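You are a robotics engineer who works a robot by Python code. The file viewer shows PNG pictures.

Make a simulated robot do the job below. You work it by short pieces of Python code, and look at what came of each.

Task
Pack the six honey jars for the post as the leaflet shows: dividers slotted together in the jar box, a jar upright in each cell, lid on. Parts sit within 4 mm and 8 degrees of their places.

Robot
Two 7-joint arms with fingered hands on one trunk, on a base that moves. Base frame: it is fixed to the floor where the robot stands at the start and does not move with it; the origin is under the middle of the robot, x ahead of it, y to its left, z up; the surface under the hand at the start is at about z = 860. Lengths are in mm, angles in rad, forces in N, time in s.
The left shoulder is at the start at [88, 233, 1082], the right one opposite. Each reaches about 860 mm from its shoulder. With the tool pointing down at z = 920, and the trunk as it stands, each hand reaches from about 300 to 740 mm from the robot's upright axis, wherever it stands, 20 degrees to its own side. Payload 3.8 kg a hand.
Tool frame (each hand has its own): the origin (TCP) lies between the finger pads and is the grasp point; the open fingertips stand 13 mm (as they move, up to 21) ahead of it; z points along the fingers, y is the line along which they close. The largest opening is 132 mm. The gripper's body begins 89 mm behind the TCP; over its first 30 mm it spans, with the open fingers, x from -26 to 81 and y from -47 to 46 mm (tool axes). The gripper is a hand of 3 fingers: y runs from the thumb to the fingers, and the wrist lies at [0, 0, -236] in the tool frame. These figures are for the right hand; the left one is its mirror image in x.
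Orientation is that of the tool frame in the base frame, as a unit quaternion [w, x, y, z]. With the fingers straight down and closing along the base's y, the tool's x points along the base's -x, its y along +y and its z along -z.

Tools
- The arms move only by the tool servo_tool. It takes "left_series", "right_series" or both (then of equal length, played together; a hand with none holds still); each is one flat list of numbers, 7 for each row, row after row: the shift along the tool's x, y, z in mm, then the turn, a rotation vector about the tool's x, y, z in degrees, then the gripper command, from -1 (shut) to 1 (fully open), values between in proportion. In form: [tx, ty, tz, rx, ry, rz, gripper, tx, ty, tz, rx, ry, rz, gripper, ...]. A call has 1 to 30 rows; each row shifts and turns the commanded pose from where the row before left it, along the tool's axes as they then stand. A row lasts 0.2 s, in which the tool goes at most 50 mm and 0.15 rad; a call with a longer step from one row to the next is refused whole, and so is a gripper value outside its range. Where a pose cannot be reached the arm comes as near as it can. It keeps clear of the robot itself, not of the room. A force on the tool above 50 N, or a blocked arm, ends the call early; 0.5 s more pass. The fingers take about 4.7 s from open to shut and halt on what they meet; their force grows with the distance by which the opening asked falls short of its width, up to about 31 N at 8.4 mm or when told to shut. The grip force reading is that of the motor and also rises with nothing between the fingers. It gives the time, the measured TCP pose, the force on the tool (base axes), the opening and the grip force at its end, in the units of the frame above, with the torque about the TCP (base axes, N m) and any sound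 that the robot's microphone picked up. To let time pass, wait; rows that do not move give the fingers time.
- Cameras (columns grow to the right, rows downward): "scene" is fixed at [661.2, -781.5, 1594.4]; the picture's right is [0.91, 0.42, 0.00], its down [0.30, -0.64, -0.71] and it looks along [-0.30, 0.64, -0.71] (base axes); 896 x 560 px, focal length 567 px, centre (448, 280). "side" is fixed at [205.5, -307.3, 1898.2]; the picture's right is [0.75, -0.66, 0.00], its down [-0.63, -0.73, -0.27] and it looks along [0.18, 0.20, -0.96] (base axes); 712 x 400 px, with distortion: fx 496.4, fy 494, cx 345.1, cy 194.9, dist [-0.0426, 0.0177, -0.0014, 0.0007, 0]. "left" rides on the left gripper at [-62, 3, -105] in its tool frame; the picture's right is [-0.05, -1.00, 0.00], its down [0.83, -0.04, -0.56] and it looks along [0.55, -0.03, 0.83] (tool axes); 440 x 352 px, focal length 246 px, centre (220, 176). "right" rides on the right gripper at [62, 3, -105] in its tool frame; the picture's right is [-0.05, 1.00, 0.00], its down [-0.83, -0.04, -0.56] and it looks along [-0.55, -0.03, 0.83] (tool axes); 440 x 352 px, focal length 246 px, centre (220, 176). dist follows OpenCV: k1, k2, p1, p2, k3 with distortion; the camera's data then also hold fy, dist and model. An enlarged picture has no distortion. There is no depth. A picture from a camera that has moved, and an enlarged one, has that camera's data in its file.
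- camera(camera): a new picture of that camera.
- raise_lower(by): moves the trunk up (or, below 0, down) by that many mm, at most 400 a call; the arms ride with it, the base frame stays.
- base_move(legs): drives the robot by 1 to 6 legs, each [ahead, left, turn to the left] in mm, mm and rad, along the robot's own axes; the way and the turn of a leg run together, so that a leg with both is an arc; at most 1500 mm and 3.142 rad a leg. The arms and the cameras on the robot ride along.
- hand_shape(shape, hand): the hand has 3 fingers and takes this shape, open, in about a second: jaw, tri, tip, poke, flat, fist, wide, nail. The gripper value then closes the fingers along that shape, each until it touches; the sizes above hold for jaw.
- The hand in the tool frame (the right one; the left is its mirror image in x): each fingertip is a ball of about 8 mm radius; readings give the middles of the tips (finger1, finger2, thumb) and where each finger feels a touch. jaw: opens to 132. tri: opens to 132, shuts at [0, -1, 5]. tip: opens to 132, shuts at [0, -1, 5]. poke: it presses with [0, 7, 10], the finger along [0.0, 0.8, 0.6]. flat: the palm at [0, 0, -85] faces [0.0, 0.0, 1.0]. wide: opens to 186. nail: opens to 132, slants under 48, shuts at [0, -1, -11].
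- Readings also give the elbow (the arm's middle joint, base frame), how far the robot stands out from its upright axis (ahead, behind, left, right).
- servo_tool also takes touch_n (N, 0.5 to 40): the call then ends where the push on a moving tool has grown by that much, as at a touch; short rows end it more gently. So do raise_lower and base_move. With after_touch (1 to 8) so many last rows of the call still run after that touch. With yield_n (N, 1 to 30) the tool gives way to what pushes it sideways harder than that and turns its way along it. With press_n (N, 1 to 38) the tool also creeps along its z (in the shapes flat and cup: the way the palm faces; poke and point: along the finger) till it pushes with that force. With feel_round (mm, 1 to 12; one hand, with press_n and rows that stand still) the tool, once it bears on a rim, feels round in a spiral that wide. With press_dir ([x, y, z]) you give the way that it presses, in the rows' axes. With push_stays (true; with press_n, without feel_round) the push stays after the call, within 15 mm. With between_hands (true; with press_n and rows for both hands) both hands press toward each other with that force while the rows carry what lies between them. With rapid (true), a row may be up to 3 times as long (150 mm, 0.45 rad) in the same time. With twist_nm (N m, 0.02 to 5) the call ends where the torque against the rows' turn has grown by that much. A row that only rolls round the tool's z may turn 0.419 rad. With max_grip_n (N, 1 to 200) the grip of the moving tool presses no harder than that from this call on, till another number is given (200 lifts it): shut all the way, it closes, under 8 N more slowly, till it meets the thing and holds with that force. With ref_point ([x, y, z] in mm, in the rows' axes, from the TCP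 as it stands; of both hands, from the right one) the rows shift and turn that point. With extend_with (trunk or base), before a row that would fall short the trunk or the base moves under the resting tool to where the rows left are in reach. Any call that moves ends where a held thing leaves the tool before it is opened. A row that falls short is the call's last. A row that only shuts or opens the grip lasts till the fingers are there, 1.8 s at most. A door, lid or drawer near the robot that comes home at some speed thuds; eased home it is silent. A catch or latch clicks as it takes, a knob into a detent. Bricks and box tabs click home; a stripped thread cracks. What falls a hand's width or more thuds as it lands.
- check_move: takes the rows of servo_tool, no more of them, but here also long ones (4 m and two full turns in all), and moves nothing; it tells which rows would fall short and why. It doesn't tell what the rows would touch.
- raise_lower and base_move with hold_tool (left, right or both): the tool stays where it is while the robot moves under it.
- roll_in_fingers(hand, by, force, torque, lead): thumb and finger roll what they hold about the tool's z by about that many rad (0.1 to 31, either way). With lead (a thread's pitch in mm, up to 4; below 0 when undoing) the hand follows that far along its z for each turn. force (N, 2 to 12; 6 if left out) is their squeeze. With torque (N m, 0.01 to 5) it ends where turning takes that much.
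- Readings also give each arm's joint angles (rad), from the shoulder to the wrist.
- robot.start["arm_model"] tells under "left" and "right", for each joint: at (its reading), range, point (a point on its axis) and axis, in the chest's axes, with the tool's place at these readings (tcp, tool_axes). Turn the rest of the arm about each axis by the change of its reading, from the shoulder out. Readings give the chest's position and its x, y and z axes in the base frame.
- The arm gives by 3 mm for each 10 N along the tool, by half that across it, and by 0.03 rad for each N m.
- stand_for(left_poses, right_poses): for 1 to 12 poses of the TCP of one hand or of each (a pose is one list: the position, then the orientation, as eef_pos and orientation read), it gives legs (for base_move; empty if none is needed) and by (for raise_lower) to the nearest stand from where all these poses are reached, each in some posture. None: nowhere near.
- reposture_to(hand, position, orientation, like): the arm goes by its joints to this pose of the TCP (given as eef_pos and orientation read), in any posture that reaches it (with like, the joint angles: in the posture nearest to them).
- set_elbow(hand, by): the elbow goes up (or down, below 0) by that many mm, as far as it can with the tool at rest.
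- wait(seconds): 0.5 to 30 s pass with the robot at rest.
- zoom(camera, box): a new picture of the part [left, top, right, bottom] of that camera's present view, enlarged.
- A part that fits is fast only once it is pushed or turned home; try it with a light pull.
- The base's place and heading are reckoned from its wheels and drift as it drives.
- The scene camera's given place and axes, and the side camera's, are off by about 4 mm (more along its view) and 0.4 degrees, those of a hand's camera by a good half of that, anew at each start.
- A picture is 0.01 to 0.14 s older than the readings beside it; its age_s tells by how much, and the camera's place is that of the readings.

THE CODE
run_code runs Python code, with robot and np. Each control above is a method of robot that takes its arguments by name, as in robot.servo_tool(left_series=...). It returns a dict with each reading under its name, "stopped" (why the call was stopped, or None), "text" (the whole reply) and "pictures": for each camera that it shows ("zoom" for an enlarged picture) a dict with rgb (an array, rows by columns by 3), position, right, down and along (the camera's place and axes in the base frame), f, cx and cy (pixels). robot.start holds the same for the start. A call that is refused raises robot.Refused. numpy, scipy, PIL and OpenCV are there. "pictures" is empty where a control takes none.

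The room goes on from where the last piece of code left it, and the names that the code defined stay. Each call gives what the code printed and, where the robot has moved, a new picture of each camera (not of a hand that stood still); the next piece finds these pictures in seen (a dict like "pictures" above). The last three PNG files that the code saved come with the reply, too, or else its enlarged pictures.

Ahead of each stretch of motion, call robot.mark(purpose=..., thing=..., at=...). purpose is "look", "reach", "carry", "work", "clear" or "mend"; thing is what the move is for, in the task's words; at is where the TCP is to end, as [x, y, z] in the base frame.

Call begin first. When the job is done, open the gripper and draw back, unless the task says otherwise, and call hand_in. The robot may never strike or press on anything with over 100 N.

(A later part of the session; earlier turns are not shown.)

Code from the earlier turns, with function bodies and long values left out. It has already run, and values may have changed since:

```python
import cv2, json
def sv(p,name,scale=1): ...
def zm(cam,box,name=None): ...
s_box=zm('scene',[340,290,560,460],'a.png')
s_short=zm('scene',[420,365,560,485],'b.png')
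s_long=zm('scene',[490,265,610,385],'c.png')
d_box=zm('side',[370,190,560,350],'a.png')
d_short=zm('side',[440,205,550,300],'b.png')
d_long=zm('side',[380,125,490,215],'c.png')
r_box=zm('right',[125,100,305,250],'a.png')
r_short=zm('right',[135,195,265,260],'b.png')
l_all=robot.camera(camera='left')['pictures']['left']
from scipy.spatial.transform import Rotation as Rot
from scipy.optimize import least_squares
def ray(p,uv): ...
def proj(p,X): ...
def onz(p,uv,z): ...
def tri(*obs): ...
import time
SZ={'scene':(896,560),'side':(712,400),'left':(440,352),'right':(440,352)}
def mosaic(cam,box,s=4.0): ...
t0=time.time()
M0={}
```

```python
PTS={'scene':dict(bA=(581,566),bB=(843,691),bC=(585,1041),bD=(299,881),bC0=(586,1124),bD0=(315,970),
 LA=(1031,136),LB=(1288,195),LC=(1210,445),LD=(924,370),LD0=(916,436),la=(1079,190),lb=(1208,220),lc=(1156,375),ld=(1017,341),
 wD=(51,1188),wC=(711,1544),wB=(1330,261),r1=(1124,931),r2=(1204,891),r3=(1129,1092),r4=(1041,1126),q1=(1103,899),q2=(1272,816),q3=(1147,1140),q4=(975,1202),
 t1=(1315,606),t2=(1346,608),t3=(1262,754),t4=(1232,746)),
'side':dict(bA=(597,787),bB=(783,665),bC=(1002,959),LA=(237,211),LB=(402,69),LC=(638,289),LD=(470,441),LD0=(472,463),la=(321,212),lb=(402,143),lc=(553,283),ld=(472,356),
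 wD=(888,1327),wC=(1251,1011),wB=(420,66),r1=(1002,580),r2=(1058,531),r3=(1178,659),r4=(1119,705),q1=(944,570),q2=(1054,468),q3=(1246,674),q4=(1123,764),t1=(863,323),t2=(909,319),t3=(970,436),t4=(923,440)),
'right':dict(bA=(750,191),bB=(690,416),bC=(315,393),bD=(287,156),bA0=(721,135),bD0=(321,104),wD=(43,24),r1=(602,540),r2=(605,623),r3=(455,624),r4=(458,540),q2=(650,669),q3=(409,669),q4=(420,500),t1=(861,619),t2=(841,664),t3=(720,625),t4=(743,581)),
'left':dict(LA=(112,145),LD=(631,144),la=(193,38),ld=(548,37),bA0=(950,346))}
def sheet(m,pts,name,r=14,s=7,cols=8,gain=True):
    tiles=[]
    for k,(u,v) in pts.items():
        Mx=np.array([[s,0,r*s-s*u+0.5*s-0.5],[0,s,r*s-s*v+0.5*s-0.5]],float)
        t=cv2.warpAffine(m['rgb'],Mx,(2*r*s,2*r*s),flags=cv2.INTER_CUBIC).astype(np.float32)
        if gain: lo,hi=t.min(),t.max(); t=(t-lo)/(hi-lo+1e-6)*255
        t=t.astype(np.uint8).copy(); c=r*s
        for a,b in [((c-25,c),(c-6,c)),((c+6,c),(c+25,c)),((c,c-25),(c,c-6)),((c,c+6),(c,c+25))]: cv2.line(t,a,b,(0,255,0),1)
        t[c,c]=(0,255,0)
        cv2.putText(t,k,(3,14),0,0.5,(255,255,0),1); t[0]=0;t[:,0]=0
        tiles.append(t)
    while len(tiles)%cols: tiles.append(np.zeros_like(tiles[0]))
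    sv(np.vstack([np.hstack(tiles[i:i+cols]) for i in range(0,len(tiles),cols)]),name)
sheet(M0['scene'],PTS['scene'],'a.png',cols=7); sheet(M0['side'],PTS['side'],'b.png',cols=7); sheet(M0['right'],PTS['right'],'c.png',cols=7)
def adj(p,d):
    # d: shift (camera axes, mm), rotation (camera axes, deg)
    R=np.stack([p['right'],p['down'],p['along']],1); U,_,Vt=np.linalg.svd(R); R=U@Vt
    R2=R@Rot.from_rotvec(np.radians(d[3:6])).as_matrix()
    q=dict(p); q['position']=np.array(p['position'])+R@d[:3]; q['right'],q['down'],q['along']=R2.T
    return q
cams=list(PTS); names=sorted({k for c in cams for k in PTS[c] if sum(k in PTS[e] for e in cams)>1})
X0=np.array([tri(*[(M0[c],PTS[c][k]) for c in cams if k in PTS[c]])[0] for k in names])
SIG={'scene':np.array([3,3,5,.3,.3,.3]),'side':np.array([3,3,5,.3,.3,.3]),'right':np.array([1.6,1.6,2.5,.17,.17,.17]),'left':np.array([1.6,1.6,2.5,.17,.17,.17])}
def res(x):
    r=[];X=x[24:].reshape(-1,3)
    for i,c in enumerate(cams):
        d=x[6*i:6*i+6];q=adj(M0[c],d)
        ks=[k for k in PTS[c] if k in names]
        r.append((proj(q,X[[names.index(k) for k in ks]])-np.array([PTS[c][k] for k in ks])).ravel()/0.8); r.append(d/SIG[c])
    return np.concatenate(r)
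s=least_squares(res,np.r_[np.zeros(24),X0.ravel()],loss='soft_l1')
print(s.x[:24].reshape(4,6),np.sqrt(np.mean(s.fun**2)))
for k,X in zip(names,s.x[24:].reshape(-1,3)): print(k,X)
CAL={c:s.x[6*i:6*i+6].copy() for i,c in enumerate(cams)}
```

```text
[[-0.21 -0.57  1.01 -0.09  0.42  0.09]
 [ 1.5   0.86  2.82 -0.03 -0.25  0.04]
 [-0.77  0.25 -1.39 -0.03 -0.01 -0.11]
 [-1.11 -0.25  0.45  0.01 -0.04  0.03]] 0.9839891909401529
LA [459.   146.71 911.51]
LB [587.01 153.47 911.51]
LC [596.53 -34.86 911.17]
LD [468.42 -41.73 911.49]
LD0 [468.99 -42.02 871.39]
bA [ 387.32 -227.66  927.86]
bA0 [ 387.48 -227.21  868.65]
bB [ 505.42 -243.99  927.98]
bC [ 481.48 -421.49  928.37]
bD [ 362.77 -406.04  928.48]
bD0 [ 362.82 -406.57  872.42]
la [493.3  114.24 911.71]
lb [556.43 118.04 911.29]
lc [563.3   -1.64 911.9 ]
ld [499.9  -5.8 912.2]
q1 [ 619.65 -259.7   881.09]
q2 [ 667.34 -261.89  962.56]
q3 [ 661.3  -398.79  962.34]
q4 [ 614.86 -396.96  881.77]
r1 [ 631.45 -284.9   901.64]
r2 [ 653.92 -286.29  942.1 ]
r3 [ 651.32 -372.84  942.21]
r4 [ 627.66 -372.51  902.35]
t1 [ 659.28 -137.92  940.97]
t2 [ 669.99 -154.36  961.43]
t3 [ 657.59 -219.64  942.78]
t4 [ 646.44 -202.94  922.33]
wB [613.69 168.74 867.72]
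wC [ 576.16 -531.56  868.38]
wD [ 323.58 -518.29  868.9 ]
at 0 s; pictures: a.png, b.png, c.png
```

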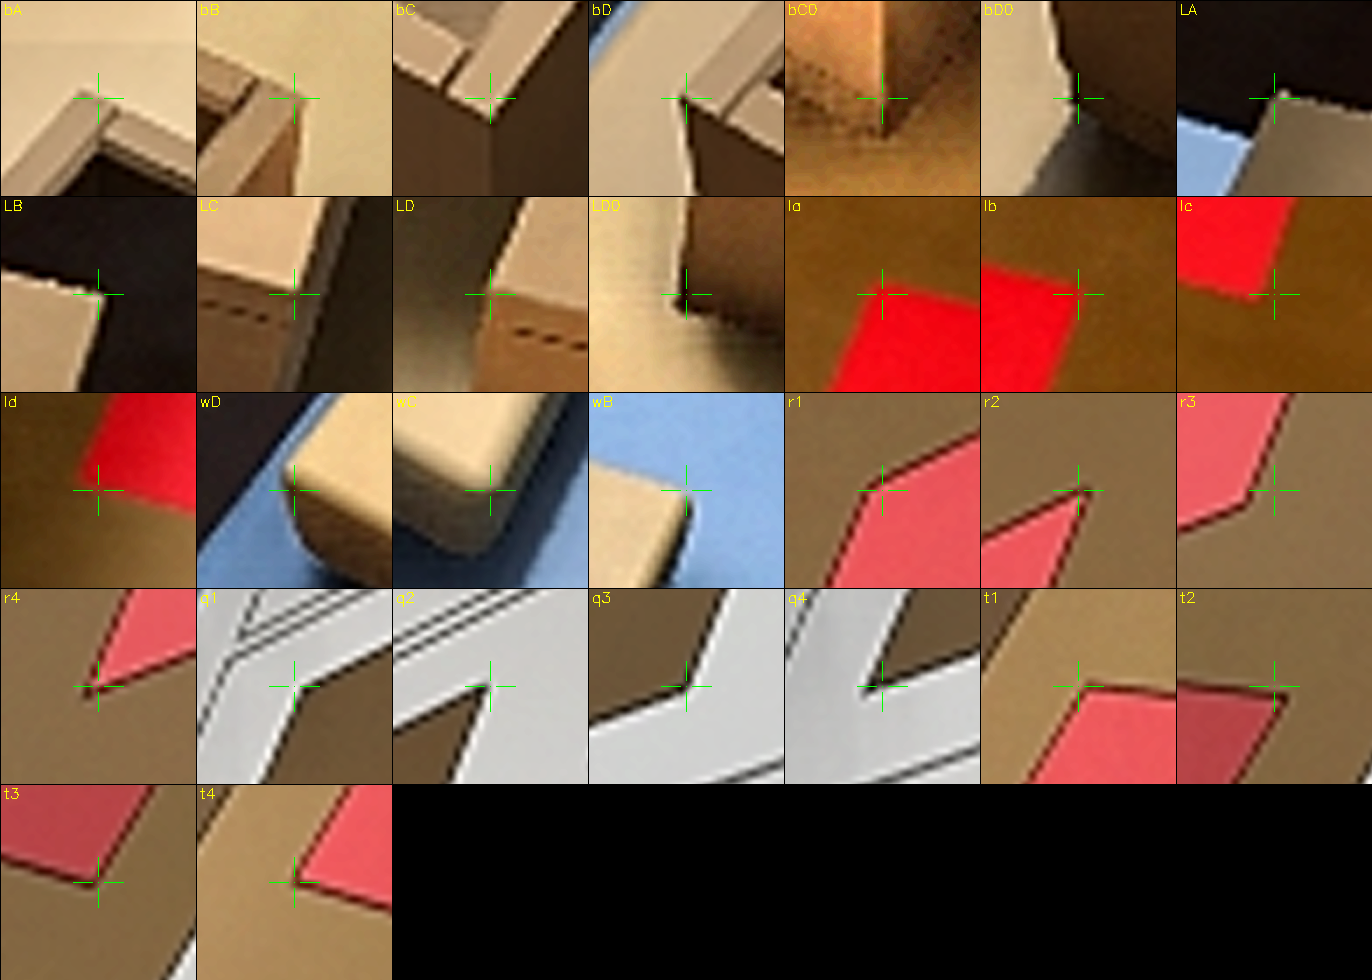

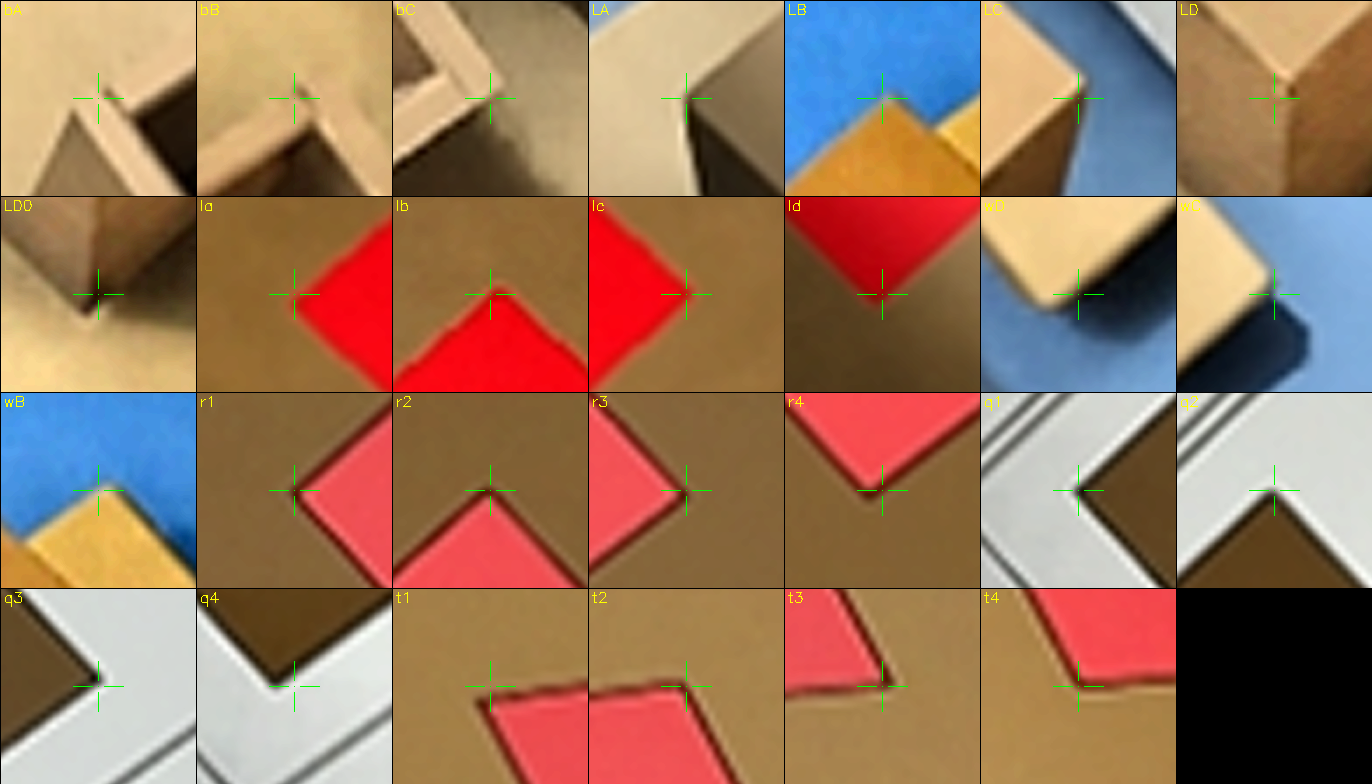

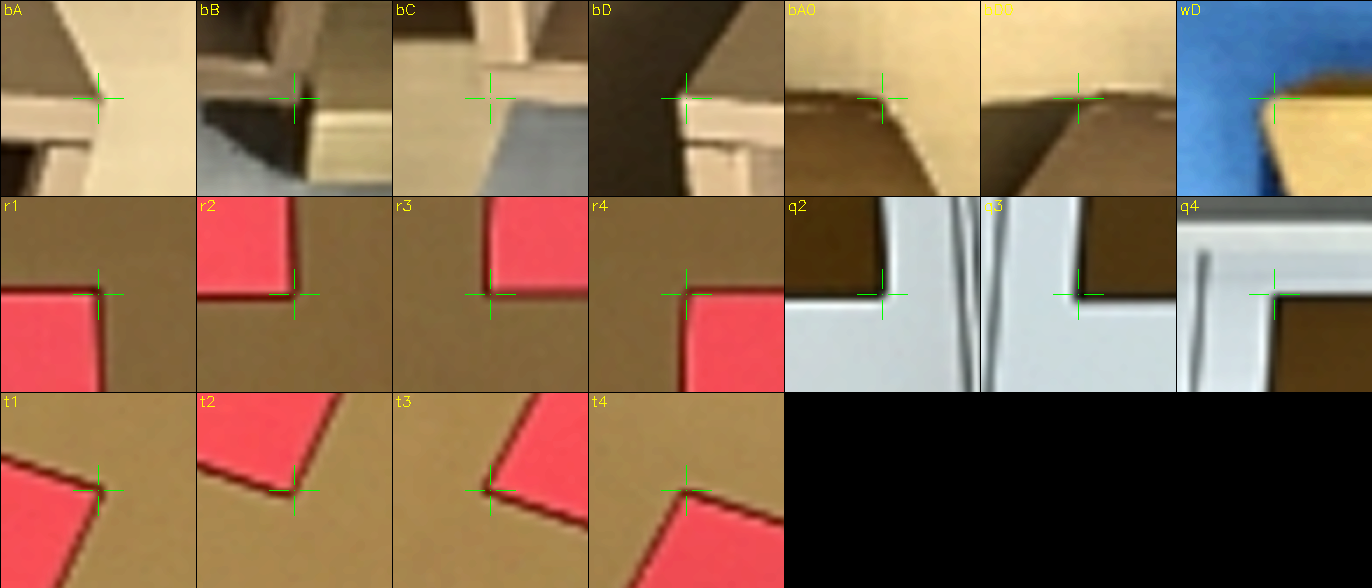

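```python
OFF={'scene':dict(bA=(-1.7,-1.3),bB=(1.3,-.1),bC=(.1,3.3),bD=(-.9,-.3),bC0=(.3,5.7),bD0=(-.6,2),LA=(1,-1.1),LB=(.9,.1),LC=(0,-.4),LD=(.3,-.9),LD0=(-1.6,1.9),la=(-.7,-1.6),lb=(.4,-.7),lc=(-2,1),ld=(-3.1,-1.6),r1=(-2.1,-.1),r2=(1,0),r3=(-4,2.1),r4=(-1.9,1.1),q1=(1.1,.6),q2=(-.4,-.3),q3=(.3,.1),q4=(-2.4,.9),t1=(1.1,-.1),t2=(1.9,1.1),t3=(-.4,.6),t4=(0,-.1)),
'side':dict(bA=(-3.3,1.4),bB=(1.4,-2),bC=(2.4,-1.4),LA=(-.1,-.3),LB=(1.1,-.6),LC=(1.4,-2.6),LD=(2.1,-1.6),LD0=(-1.7,3.4),la=(-.1,.7),lb=(1.3,-1.4),lc=(.4,0),ld=(-.4,1.3),r1=(.4,.3),r2=(-.3,.1),r3=(-.4,.6),r4=(-1.7,.7),q1=(-.1,.1),q2=(-.1,.4),q3=(.1,-.9),q4=(-2.7,-.6),t1=(-1.3,2.1),t2=(-.3,-.3),t3=(1.4,-.4),t4=(.3,0)),
'right':dict(bA=(.6,.1),bB=(1.3,.4),bC=(-.9,.1),bD=(-1.1,-.6),r1=(0,-.6),r2=(-.1,.4),r3=(-.6,-.1),r4=(-.1,-.6),q2=(.4,.4),q3=(-.1,.4),q4=(.1,.4),t1=(.9,.3),t2=(-.4,1),t3=(-.9,-.3),t4=(-.4,.1)),
'left':dict(LA=(0,0),LD=(0,0),la=(0,0),ld=(0,0))}
P2={c:{k:np.array(PTS[c][k])+OFF[c][k] for k in OFF[c]} for c in OFF}
C0={c:adj(M0[c],CAL[c]) for c in cams}
JP={'J1':dict(scene=(905,54),side=(133,262),left=(119,353)),'J2':dict(scene=(875,142),side=(239,347),left=(315,333)),'J3':dict(scene=(806,237),side=(334,460),left=(529,352)),
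'J4':dict(scene=(901,788),side=(908,671),right=(599,494)),'J5':dict(scene=(334,1075),side=(993,1127)),'J6':dict(scene=(615,1240),side=(1169,1000),right=(195,478))}
JAR={}
for j,o in JP.items():
    X,r=tri(*[(C0[c],o[c]) for c in o]); JAR[j]=X; print(j,X,r)
from scipy.ndimage import map_coordinates,gaussian_filter
def prep(p):
    if '_g' not in p: p['_g']=gaussian_filter(np.sqrt(p['rgb'].astype(np.float32)+4),(0.7,0.7,0))
    return p['_g']
def edge_search(p,uv,n,r=4,along=2):
    g=prep(p); ts=np.arange(-r-1,r+1.01,0.25); tn=np.stack([-n[:,1],n[:,0]],1)
    prof=0
    for a in range(-along,along+1):
        P=uv[:,None,:]+n[:,None,:]*ts[None,:,None]+tn[:,None,:]*a-0.5
        prof=prof+np.stack([map_coordinates(g[...,k],[P[...,1],P[...,0]],order=1,mode='nearest') for k in range(3)],-1)
    prof/=2*along+1
    gr=np.linalg.norm(prof[:,8:]-prof[:,:-8],axis=-1); t=ts[4:-4]
    i=(gr*np.exp(-0.5*(t/(r*1.2))**2)).argmax(1); k=np.arange(len(i))
    # centroid around peak
    idx=np.clip(i[:,None]+np.arange(-4,5)[None],0,len(t)-1); w=np.maximum(gr[k[:,None],idx]-0.6*gr[k,i][:,None],0)
    off=(w*t[idx]).sum(1)/np.maximum(w.sum(1),1e-9)
    H,W=g.shape[:2]; ok=(uv[:,0]>r+4)&(uv[:,0]<W-r-4)&(uv[:,1]>r+4)&(uv[:,1]<H-r-4)&(i>0)&(i<len(t)-1)
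    return uv+n*off[:,None],gr[k,i]*ok
def circle(c,r,n=60,a0=0,a1=2*np.pi):
    a=np.linspace(a0,a1,n,endpoint=False); return np.array(c)+r*np.stack([np.cos(a),np.sin(a),0*a],1),np.stack([-np.sin(a),np.cos(a),0*a],1)
def seg(a,b,n=20,m=0.06):
    a,b=np.array(a,float),np.array(b,float); t=np.linspace(m,1-m,n)[:,None]; return a+(b-a)*t,np.tile((b-a)/np.linalg.norm(b-a),(n,1))
def normals(p,X,T):
    uv=proj(p,X); t=proj(p,X+0.1*T)-uv; t/=np.linalg.norm(t,axis=1)[:,None]; return uv,np.stack([t[:,1],-t[:,0]],1)
def draw(p,curves,name=None,box=None,s=2,gamma=0.7,pts=None):
    im=p['rgb']
    if box is None:
        uv=np.vstack([proj(p,c) for c in curves]); box=[uv[:,0].min()-25,uv[:,1].min()-25,uv[:,0].max()+25,uv[:,1].max()+25]
    b=[int(max(box[0],0)),int(max(box[1],0)),int(min(box[2],im.shape[1])),int(min(box[3],im.shape[0]))]
    im=(255*(im[b[1]:b[3],b[0]:b[2]]/255.)**gamma).astype(np.uint8); im=cv2.resize(im,None,fx=s,fy=s,interpolation=cv2.INTER_CUBIC)
    for c in curves:
        for u in (proj(p,c)-b[:2])*s-0.5: cv2.circle(im,(int(round(u[0]*16)),int(round(u[1]*16))),12,(0,255,0),-1,cv2.LINE_AA,4)
    if pts is not None:
        for u in (pts-b[:2])*s-0.5: cv2.circle(im,(int(round(u[0]*16)),int(round(u[1]*16))),12,(255,0,0),-1,cv2.LINE_AA,4)
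    if name: sv(im,name)
    return im
def tile(ims,name,cols=4):
    h=max(i.shape[0] for i in ims); w=max(i.shape[1] for i in ims)
    ims=[np.pad(i,((0,h-i.shape[0]),(0,w-i.shape[1]),(0,0))) for i in ims]
    while len(ims)%cols: ims.append(np.zeros_like(ims[0]))
    sv(np.vstack([np.hstack(ims[i:i+cols]) for i in range(0,len(ims),cols)]),name)
def efit(model,x0,rs=(6,3,2),thr=0.25,prior=None,verbose=True):
    # model(x)-> list of (picture, X, T)
    x=np.array(x0,float)
    for r in rs:
        obs=[]
        for p,X,T in model(x):
            uv,n=normals(p,X,T); q,w=edge_search(p,uv,n,r); obs.append((q,n,w>thr))
        def f(x):
            o=[(((proj(p,X)-q)*n).sum(1))[ok] for (p,X,T),(q,n,ok) in zip(model(x),obs)]
            if prior is not None: o.append(prior(x))
            return np.concatenate(o)
        s=least_squares(f,x,loss='cauchy',f_scale=0.7); x=s.x
    if verbose: print('  n',len(s.fun),'median px',np.round(np.median(np.abs(s.fun)),2))
    return x
ims=[]
for j,o in JP.items():
    x=efit(lambda x:[(C0[c],*circle(x[:3],x[3])) for c in o],np.r_[JAR[j],22.5]); print(j,x); JAR[j]=x[:3]
    for c in o: ims.append(draw(C0[c],[circle(x[:3],x[3])[0]],s=1.6))
tile(ims,'a.png',5)
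sheet(M0['left'],P2['left'],'b.png',cols=4)
```

```text
J1 [390.13 146.04 940.6 ] [1.11 0.43 1.06]
J2 [401.85  70.88 940.36] [1.02 0.12 0.99]
J3 [398.66 -10.82 940.69] [1.16 0.06 1.13]
J4 [ 543.8  -288.48  941.77] [0.07 0.46 0.42]
J5 [ 416.93 -473.12  940.62] [0.33 0.33]
J6 [ 523.16 -486.74  941.49] [0.2  0.18 0.07]
  n 179 median px 0.23
J1 [389.77 145.79 941.25  21.83]
  n 178 median px 0.42
J2 [402.06  70.5  941.45  21.67]
  n 172 median px 0.32
J3 [398.47 -10.57 941.28  21.47]
  n 175 median px 0.52
J4 [ 543.74 -288.54  942.04   21.27]
  n 119 median px 0.3
J5 [ 417.13 -473.53  942.44   21.28]
  n 178 median px 0.29
J6 [ 523.26 -487.51  942.     21.26]
at 0 s; pictures: a.png, b.png
```

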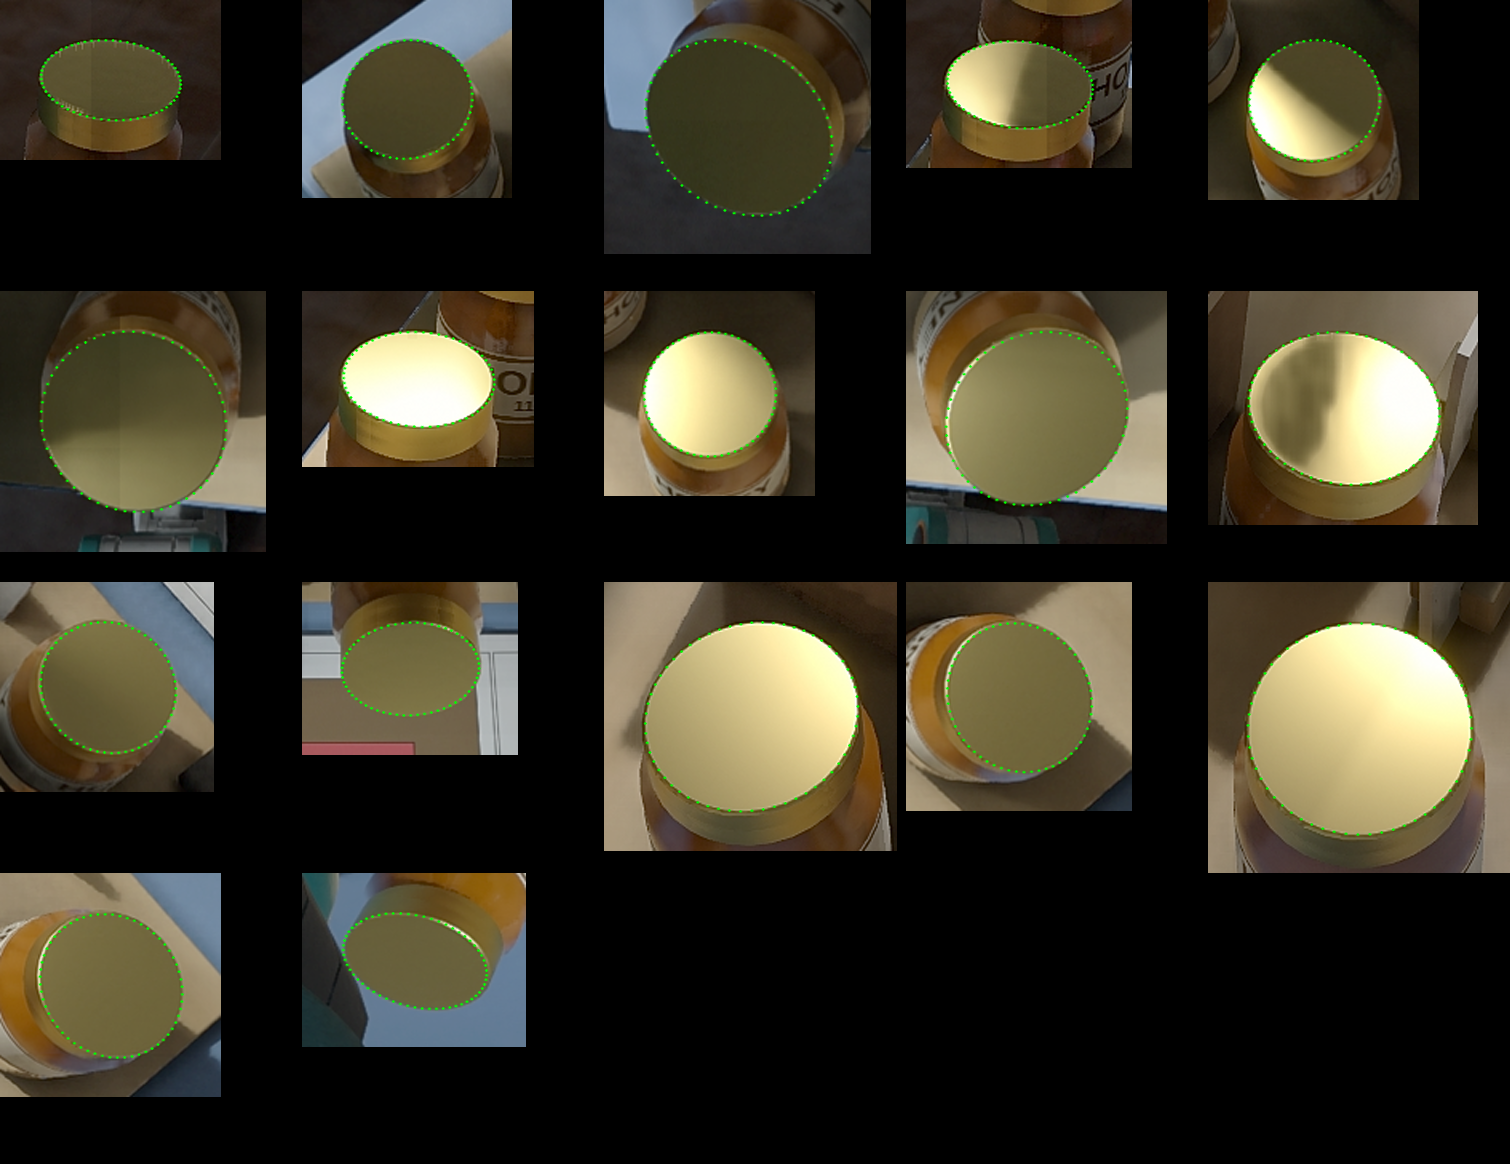

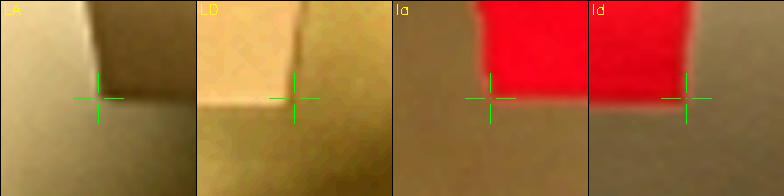

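```python
P2['left']={'LA':np.array((112,144.9)),'LD':np.array((630.4,145)),'la':np.array((192.6,38.3)),'ld':np.array((548.2,38.3))}
VIEWS=[dict(p=M0[c],cam=c,pts=P2[c],circ={}) for c in cams]
def circ_obs(q,c,r=21.5):
    X,T=circle(c,r,48); uv,n=normals(q,X,T); e,w=edge_search(q,uv,n,3); return e,n,w>0.25
for v in VIEWS:
    for j,o in JP.items():
        if v['cam'] in o: v['circ'][j]=circ_obs(C0[v['cam']],JAR[j])
def BA(views,extra=None,verbose=True):
    global CAL,FX,JAR
    cnt={}
    for v in views:
        for k in v['pts']: cnt[k]=cnt.get(k,0)+1
    names=sorted(k for k in cnt if cnt[k]>1); js=sorted(JAR)
    X0=np.array([tri(*[(adj(v['p'],CAL[v['cam']]),v['pts'][k]) for v in views if k in v['pts']])[0] for k in names])
    hv=[i for i,v in enumerate(views) if v['cam'] in('left','right')]
    n=len(names)
    def unpack(x):
        return {c:x[6*i:6*i+6] for i,c in enumerate(cams)},dict(zip(names,x[24:24+3*n].reshape(-1,3))),dict(zip(js,x[24+3*n:24+3*n+18].reshape(-1,3))),x[24+3*n+18],x[24+3*n+19:].reshape(-1,6)
    def res(x):
        cal,X,J,rad,hp=unpack(x); r=[]
        for i,v in enumerate(views):
            q=adj(v['p'],cal[v['cam']]+(hp[hv.index(i)] if i in hv else 0))
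            ks=[k for k in v['pts'] if k in X]
            if ks: r.append((proj(q,[X[k] for k in ks])-np.array([v['pts'][k] for k in ks])).ravel()/0.5)
            for j,(e,nn,ok) in v['circ'].items(): r.append((((proj(q,circle(J[j],rad,48)[0])-e)*nn).sum(1))[ok]/1.5)
        for c in cams: r.append(cal[c]/SIG[c])
        r.append((hp/np.array([.2,.2,.2,.04,.04,.04])).ravel())
        for grp in(['bA','bB','bC','bD'],['LA','LB','LC','LD']):
            z=np.array([X[k][2] for k in grp]); r.append((z-z.mean())/0.1)
        z=np.array([J[k][2] for k in js]); r.append((z-z.mean())/0.15)
        if extra: r.append(extra(cal,X,J))
        return np.concatenate(r)
    x0=np.r_[np.concatenate([CAL[c] for c in cams]),X0.ravel(),np.concatenate([JAR[j] for j in js]),21.5,np.zeros(6*len(hv))]
    s=least_squares(res,x0,loss='soft_l1',f_scale=2,x_scale='jac')
    CAL,FX,JAR,rad,hp=unpack(s.x); cov=np.linalg.inv(s.jac.T@s.jac); sd=unpack(np.sqrt(np.diag(cov)))
    if verbose:
        print('rms',np.sqrt(np.mean(s.fun**2)),'rad',rad)
        for c in cams: print(c,CAL[c],sd[0][c])
        for k in names:
            if k[0] in 'bL': print(k,FX[k],sd[1][k])
        for j in js: print(j,JAR[j])
        print(hp)
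BA(VIEWS)
C0={c:adj(M0[c],CAL[c]) for c in cams}
for a,b in(('bA','bB'),('bB','bC'),('bC','bD'),('bD','bA'),('LA','LB'),('LB','LC'),('LC','LD'),('LD','LA')):
    d=FX[b]-FX[a]; print(a,b,np.linalg.norm(d),np.degrees(np.arctan2(d[1],d[0])))
def cal(p,c): return adj(p,CAL[c])
print('S1 far end',tri((cal(s_short,'scene'),(450,63)),(cal(d_short,'side'),(251,111)),(cal(r_short,'right'),(277,165))))
print('S1 near end',tri((cal(s_short,'scene'),(282,359)),(cal(d_short,'side'),(410,297)),(cal(r_short,'right'),(23,164))))
print('S2 far end',tri((cal(s_short,'scene'),(586,120)),(cal(d_short,'side'),(321,56)),(cal(r_short,'right'),(277,232))))
print('S2 near end',tri((cal(s_short,'scene'),(427,430)),(cal(d_short,'side'),(480,238)),(cal(r_short,'right'),(40,231))))
print('L far end',tri((cal(s_long,'scene'),(546,64)),(cal(d_long,'side'),(221,27))))
print('L near end',tri((cal(s_long,'scene'),(373,391)),(cal(d_long,'side'),(454,294))))
rl=mosaic('right',[255,205,365,250],6); rs_=mosaic('right',[135,200,225,250],6)
def gam(im,g=0.65): return (255*(im/255.)**g).astype(np.uint8)
sv(gam(rl['rgb']),'a.png',2); sv(gam(rs_['rgb']),'b.png',2)
sd6=mosaic('side',[395,125,530,285],6); sv(gam(sd6['rgb']),'c.png',1.5)
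```

```text
rms 0.5642126192676477 rad 21.569711991192914
scene [ 1.88 -0.73 -1.32 -0.18  0.36  0.04] [1.74 1.55 3.1  0.04 0.09 0.09]
side [-1.22  0.24  3.71 -0.05 -0.01 -0.02] [1.77 1.67 3.   0.09 0.1  0.1 ]
right [-1.03  0.3  -0.44 -0.09 -0.01 -0.09] [1.24 1.28 1.39 0.1  0.09 0.1 ]
left [-0.5   0.12  0.79  0.29 -0.01  0.12] [1.37 1.33 1.46 0.19 0.13 0.11]
LA [460.39 145.68 911.64] [1.5  1.77 1.85]
LB [588.98 152.27 911.62] [1.69 1.84 1.85]
LC [598.62 -35.72 911.62] [1.59 1.4  1.84]
LD [469.84 -42.36 911.63] [1.39 1.33 1.84]
LD0 [469.65 -42.59 868.95] [1.41 1.37 1.99]
bA [ 387.84 -227.74  927.05] [1.27 1.17 1.78]
bB [ 507.48 -243.72  927.01] [1.39 1.22 1.78]
bC [ 483.9  -422.91  927.03] [1.39 1.48 1.78]
bD [ 363.69 -406.81  927.09] [1.3  1.43 1.78]
J1 [391.07 144.75 940.94]
J2 [403.33  69.64 941.02]
J3 [399.71 -11.35 940.89]
J4 [ 545.55 -288.71  940.89]
J5 [ 418.67 -474.04  940.94]
J6 [ 525.18 -488.16  940.87]
[[-0.02  0.   -0.   -0.01 -0.   -0.01]
 [-0.01  0.    0.    0.01 -0.    0.01]]
bA bB 120.69471219671279 -7.60465627629185
bB bC 180.7398207564569 -97.49540199738797
bC bD 121.27993911702256 172.37032230008992
bD bA 180.68669142788576 82.31906053763477
LA LB 128.76135958971545 2.931544184812651
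LB LC 188.2307194300981 -87.06443461904551
LC LD 128.95633220087203 -177.04988928829565
LD LA 188.27259539190746 92.87623103178909
S1 far end (array([ 522.57, -322.83,  918.77]), array([0.55, 0.21, 0.64]))
S1 near end (array([ 516.42, -436.25,  918.79]), array([0.37, 0.72, 0.54]))
S2 far end (array([ 567.53, -325.43,  918.86]), array([0.07, 0.38, 0.44]))
S2 near end (array([ 561.69, -438.69,  918.21]), array([0.36, 0.46, 0.36]))
L far end (array([571.07, -76.08, 918.12]), array([0.3, 0.3]))
L near end (array([ 561.94, -245.78,  918.74]), array([0.01, 0.01]))
at 0 s; pictures: a.png, b.png, c.png
```

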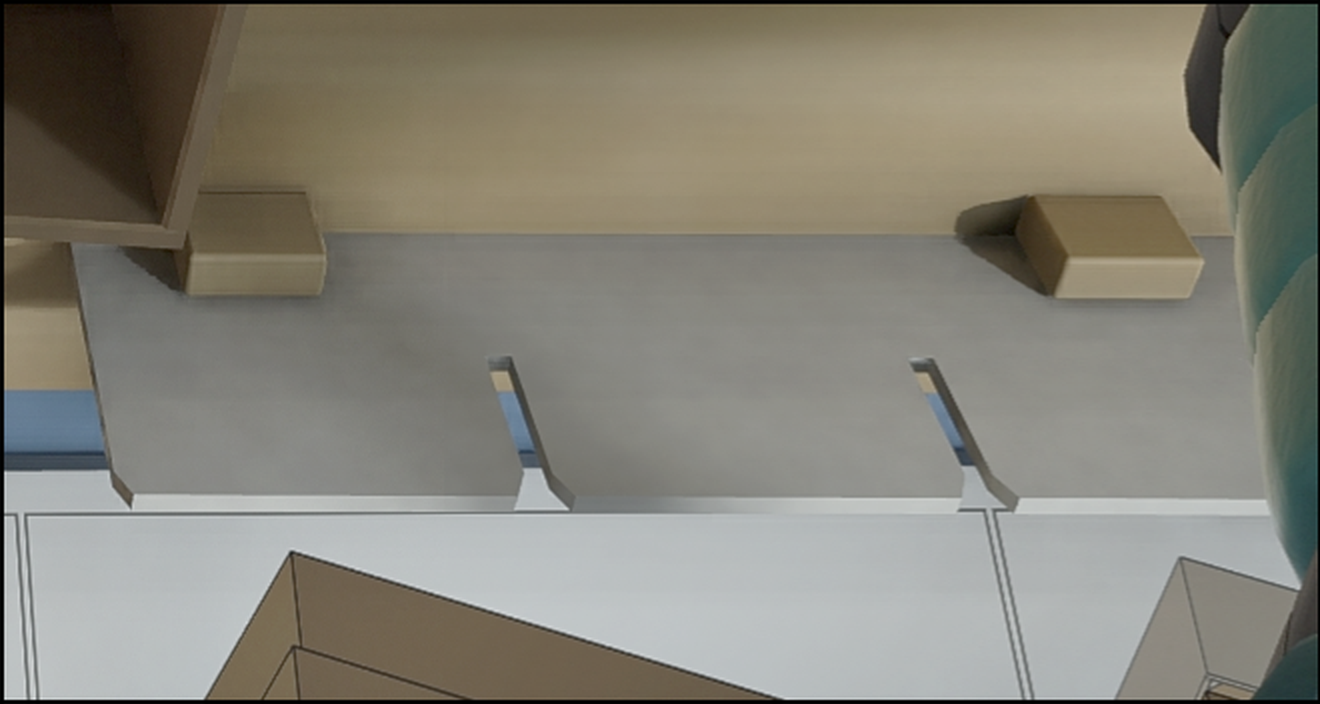

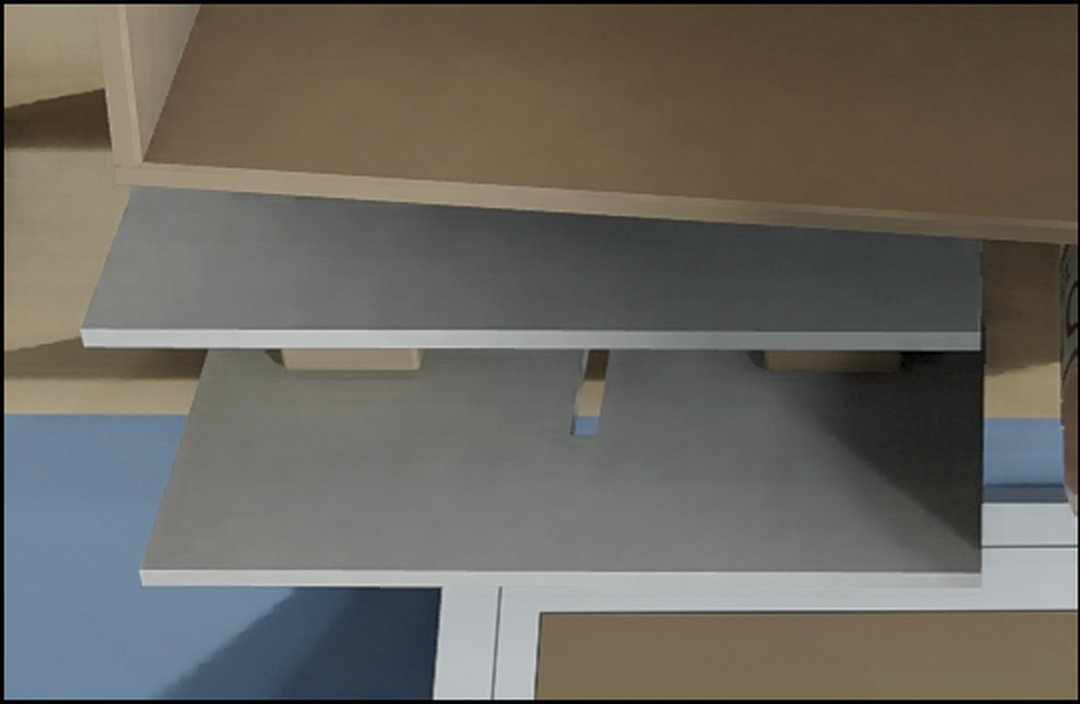

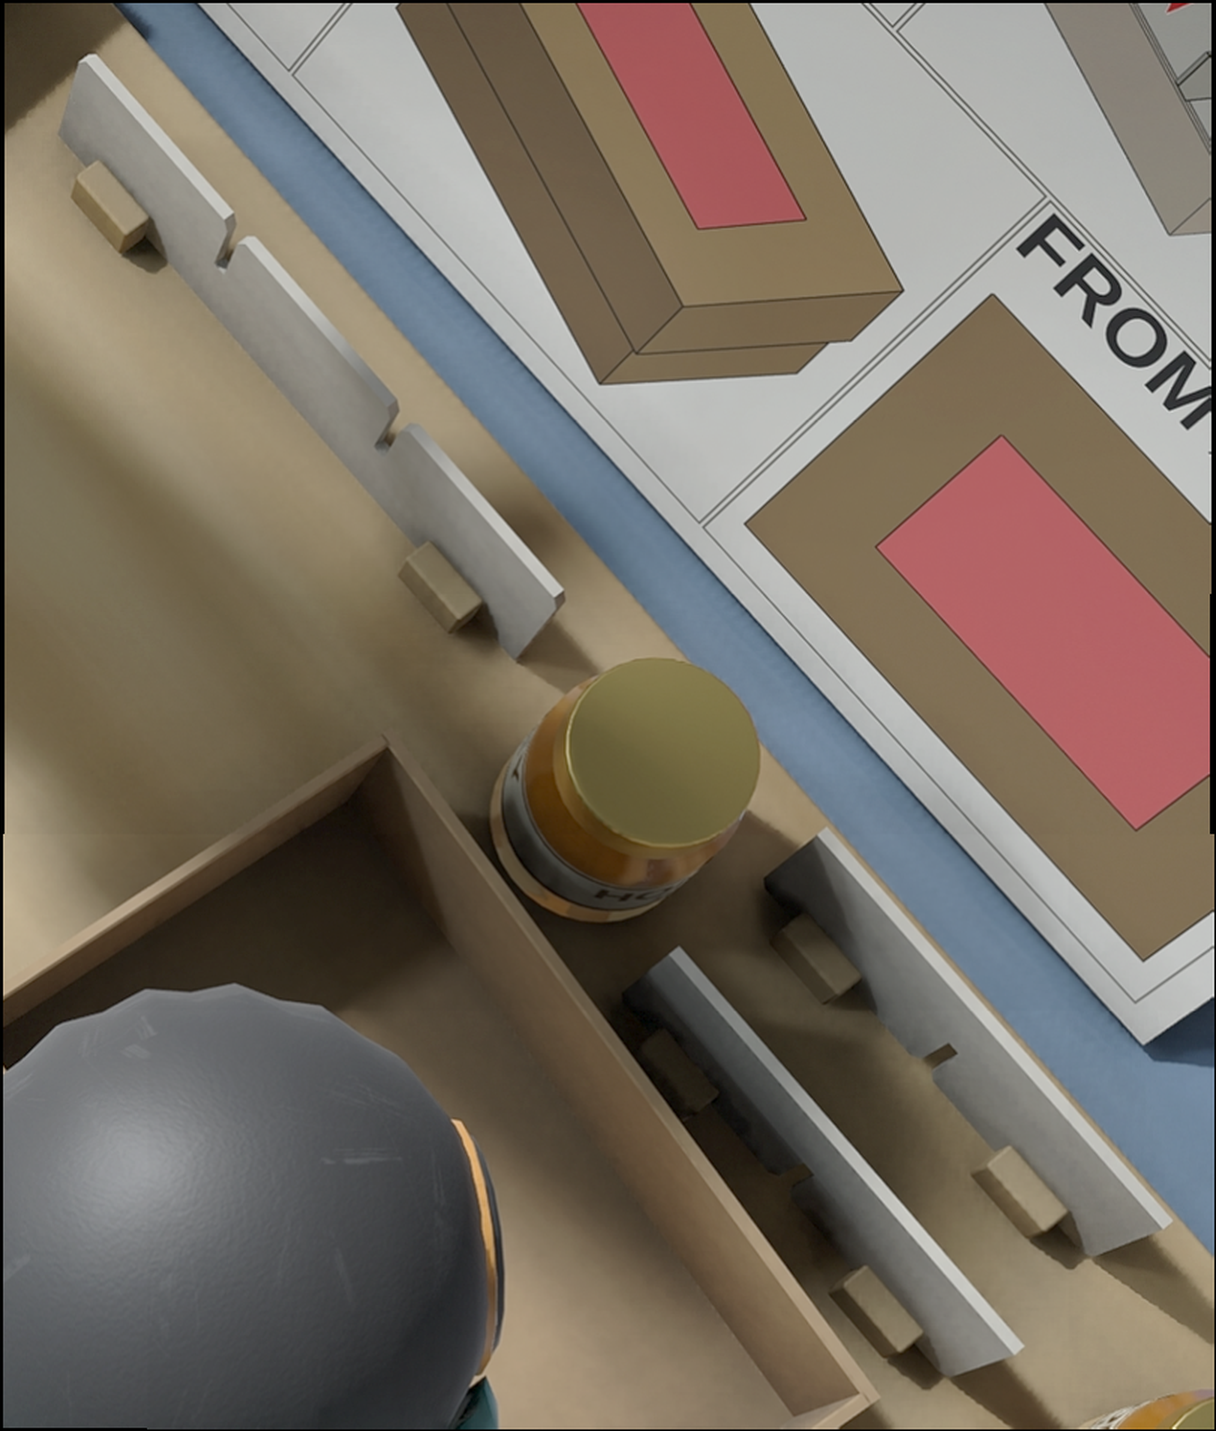

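```python
def Rz(a): return Rot.from_euler('z',a,degrees=True).as_matrix()
def rect(c,ang,L,W):
    R=Rz(ang); return [np.array(c)+R@np.array([sx*L/2,sy*W/2,0]) for sx,sy in((1,1),(1,-1),(-1,-1),(-1,1))]
def rect_edges(P,n=(4,30,4,30),m=(0.3,0.04,0.3,0.04)):
    s=[seg(P[i],P[(i+1)%4],n[i],m[i]) for i in range(4)]; return np.vstack([a for a,b in s]),np.vstack([b for a,b in s])
sc6=mosaic('scene',[445,270,585,480],6)
V6=[cal(sc6,'scene'),cal(sd6,'side')]
DIV={}
ims=[]
for k,x0,vs in(('L',[566.5,-160.9,918.5,86.92,170,3],V6+[cal(rl,'right')]),('S1',[519.5,-379.5,918.7,86.9,113.5,3],V6+[cal(rs_,'right')]),('S2',[564.6,-382,918.6,87.0,113.5,3],V6+[cal(rs_,'right')])):
    x=efit(lambda x:[(v,*rect_edges(rect(x[:3],*x[3:]))) for v in vs],x0,rs=(3,2,2)); print(k,x); DIV[k]=x
    ims+= [draw(v,[rect_edges(rect(x[:3],*x[3:]))[0]],s=1.0) for v in vs[:2]]
tile(ims,'a.png',4)
N4=(20,30,20,30);M4=(.05,.04,.05,.04)
bc=np.mean([FX[k] for k in('bA','bB','bC','bD')],0)
vs=[C0['scene'],C0['right'],C0['side']]
x=efit(lambda x:[(v,*rect_edges(rect(x[:3],x[3],x[4],x[5]),N4,M4)) for v in vs]+[(v,*rect_edges(rect(x[:3],x[3],x[6],x[7]),N4,M4)) for v in vs],np.r_[bc,82.4,180.7,121,175,115],rs=(2,2,1.5)); print('box',x); BOX=x
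# slot geometry on the near face of the long divider
def onplane(p,uv,P,n):
    o,d=ray(p,uv); return o+d*((P-o)@n)/(d@n)
x=DIV['L'];R=Rz(x[3]); P=x[:3]+R[:,1]*x[5]/2; q=cal(rl,'right')
for nm,uv in dict(end_top=(133,493),end_ch=(114,470),s1a=(486,356),s1b=(511,356),m1a=(517,495),m1b=(575,496),c1=(551,472),s2a=(907,358),s2b=(932,358),m2a=(961,497),m2b=(1019,498),bot=(600,234),blk=(1070,257),blk2=(1203,258)).items():
    print(nm,R.T@(onplane(q,np.array(uv)/2,P,R[:,1])-x[:3]))
x=DIV['S2'];R=Rz(x[3]); P=x[:3]+R[:,1]*x[5]/2; q=cal(rs_,'right')
for nm,uv in dict(sa=(570,435),sb=(598,435)).items(): print(nm,R.T@(onplane(q,np.array(uv)/2,P,R[:,1])-x[:3]))
ims=[draw(C0['scene'],[circle(JAR[j]-[0,0,h],r,50)[0] for h,r in((0,21.5),(12,21.5),(24,25),(69,25))],s=2.5) for j in('J5','J3')]
ims.append(draw(C0['right'],[circle(JAR['J6']-[0,0,h],r,50)[0] for h,r in((0,21.5),(12,21.5),(24,25),(69,25))],s=3))
tile(ims,'b.png',3)
draw(C0['right'],[rect_edges(rect(BOX[:3],BOX[3],BOX[4],BOX[5]),N4,M4)[0],rect_edges(rect(BOX[:3]-[0,0,55],BOX[3],BOX[6],BOX[7]),N4,M4)[0],rect_edges(rect(BOX[:3]-[0,0,58],BOX[3],BOX[4],BOX[5]),N4,M4)[0][70:]],'c.png',s=2.5)
```

```text
n 191 median px 0.17
L [ 566.46 -160.87  918.9    86.94  169.99    3.15]
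  n 204 median px 0.11
S1 [ 519.61 -379.53  919.1    86.94  113.95    3.19]
  n 190 median px 0.11
S2 [ 564.65 -381.95  918.86   86.97  113.9     3.16]
  n 538 median px 0.34
box [ 435.77 -325.12  926.86   82.31  180.76  121.46  174.69  115.09]
end_top [-85.04   1.58  -0.27]
end_ch [-86.97   1.58  -4.27]
s1a [-31.64   1.58 -25.5 ]
s1b [-28.13   1.58 -25.51]
m1a [-33.91   1.58  -0.17]
m1b [-26.22   1.58  -0.03]
c1 [-28.29   1.58  -4.2 ]
s2a [ 27.39   1.58 -25.41]
s2b [ 30.9    1.58 -25.43]
m2a [25.19  1.58 -0.1 ]
m2b [32.86  1.58  0.03]
bot [ -8.62   1.58 -50.18]
blk [ 58.71   1.58 -45.71]
blk2 [ 78.08   1.58 -45.61]
sa [ -1.85   1.58 -24.72]
sb [  2.13   1.58 -24.74]
at 0 s; pictures: a.png, b.png, c.png
```

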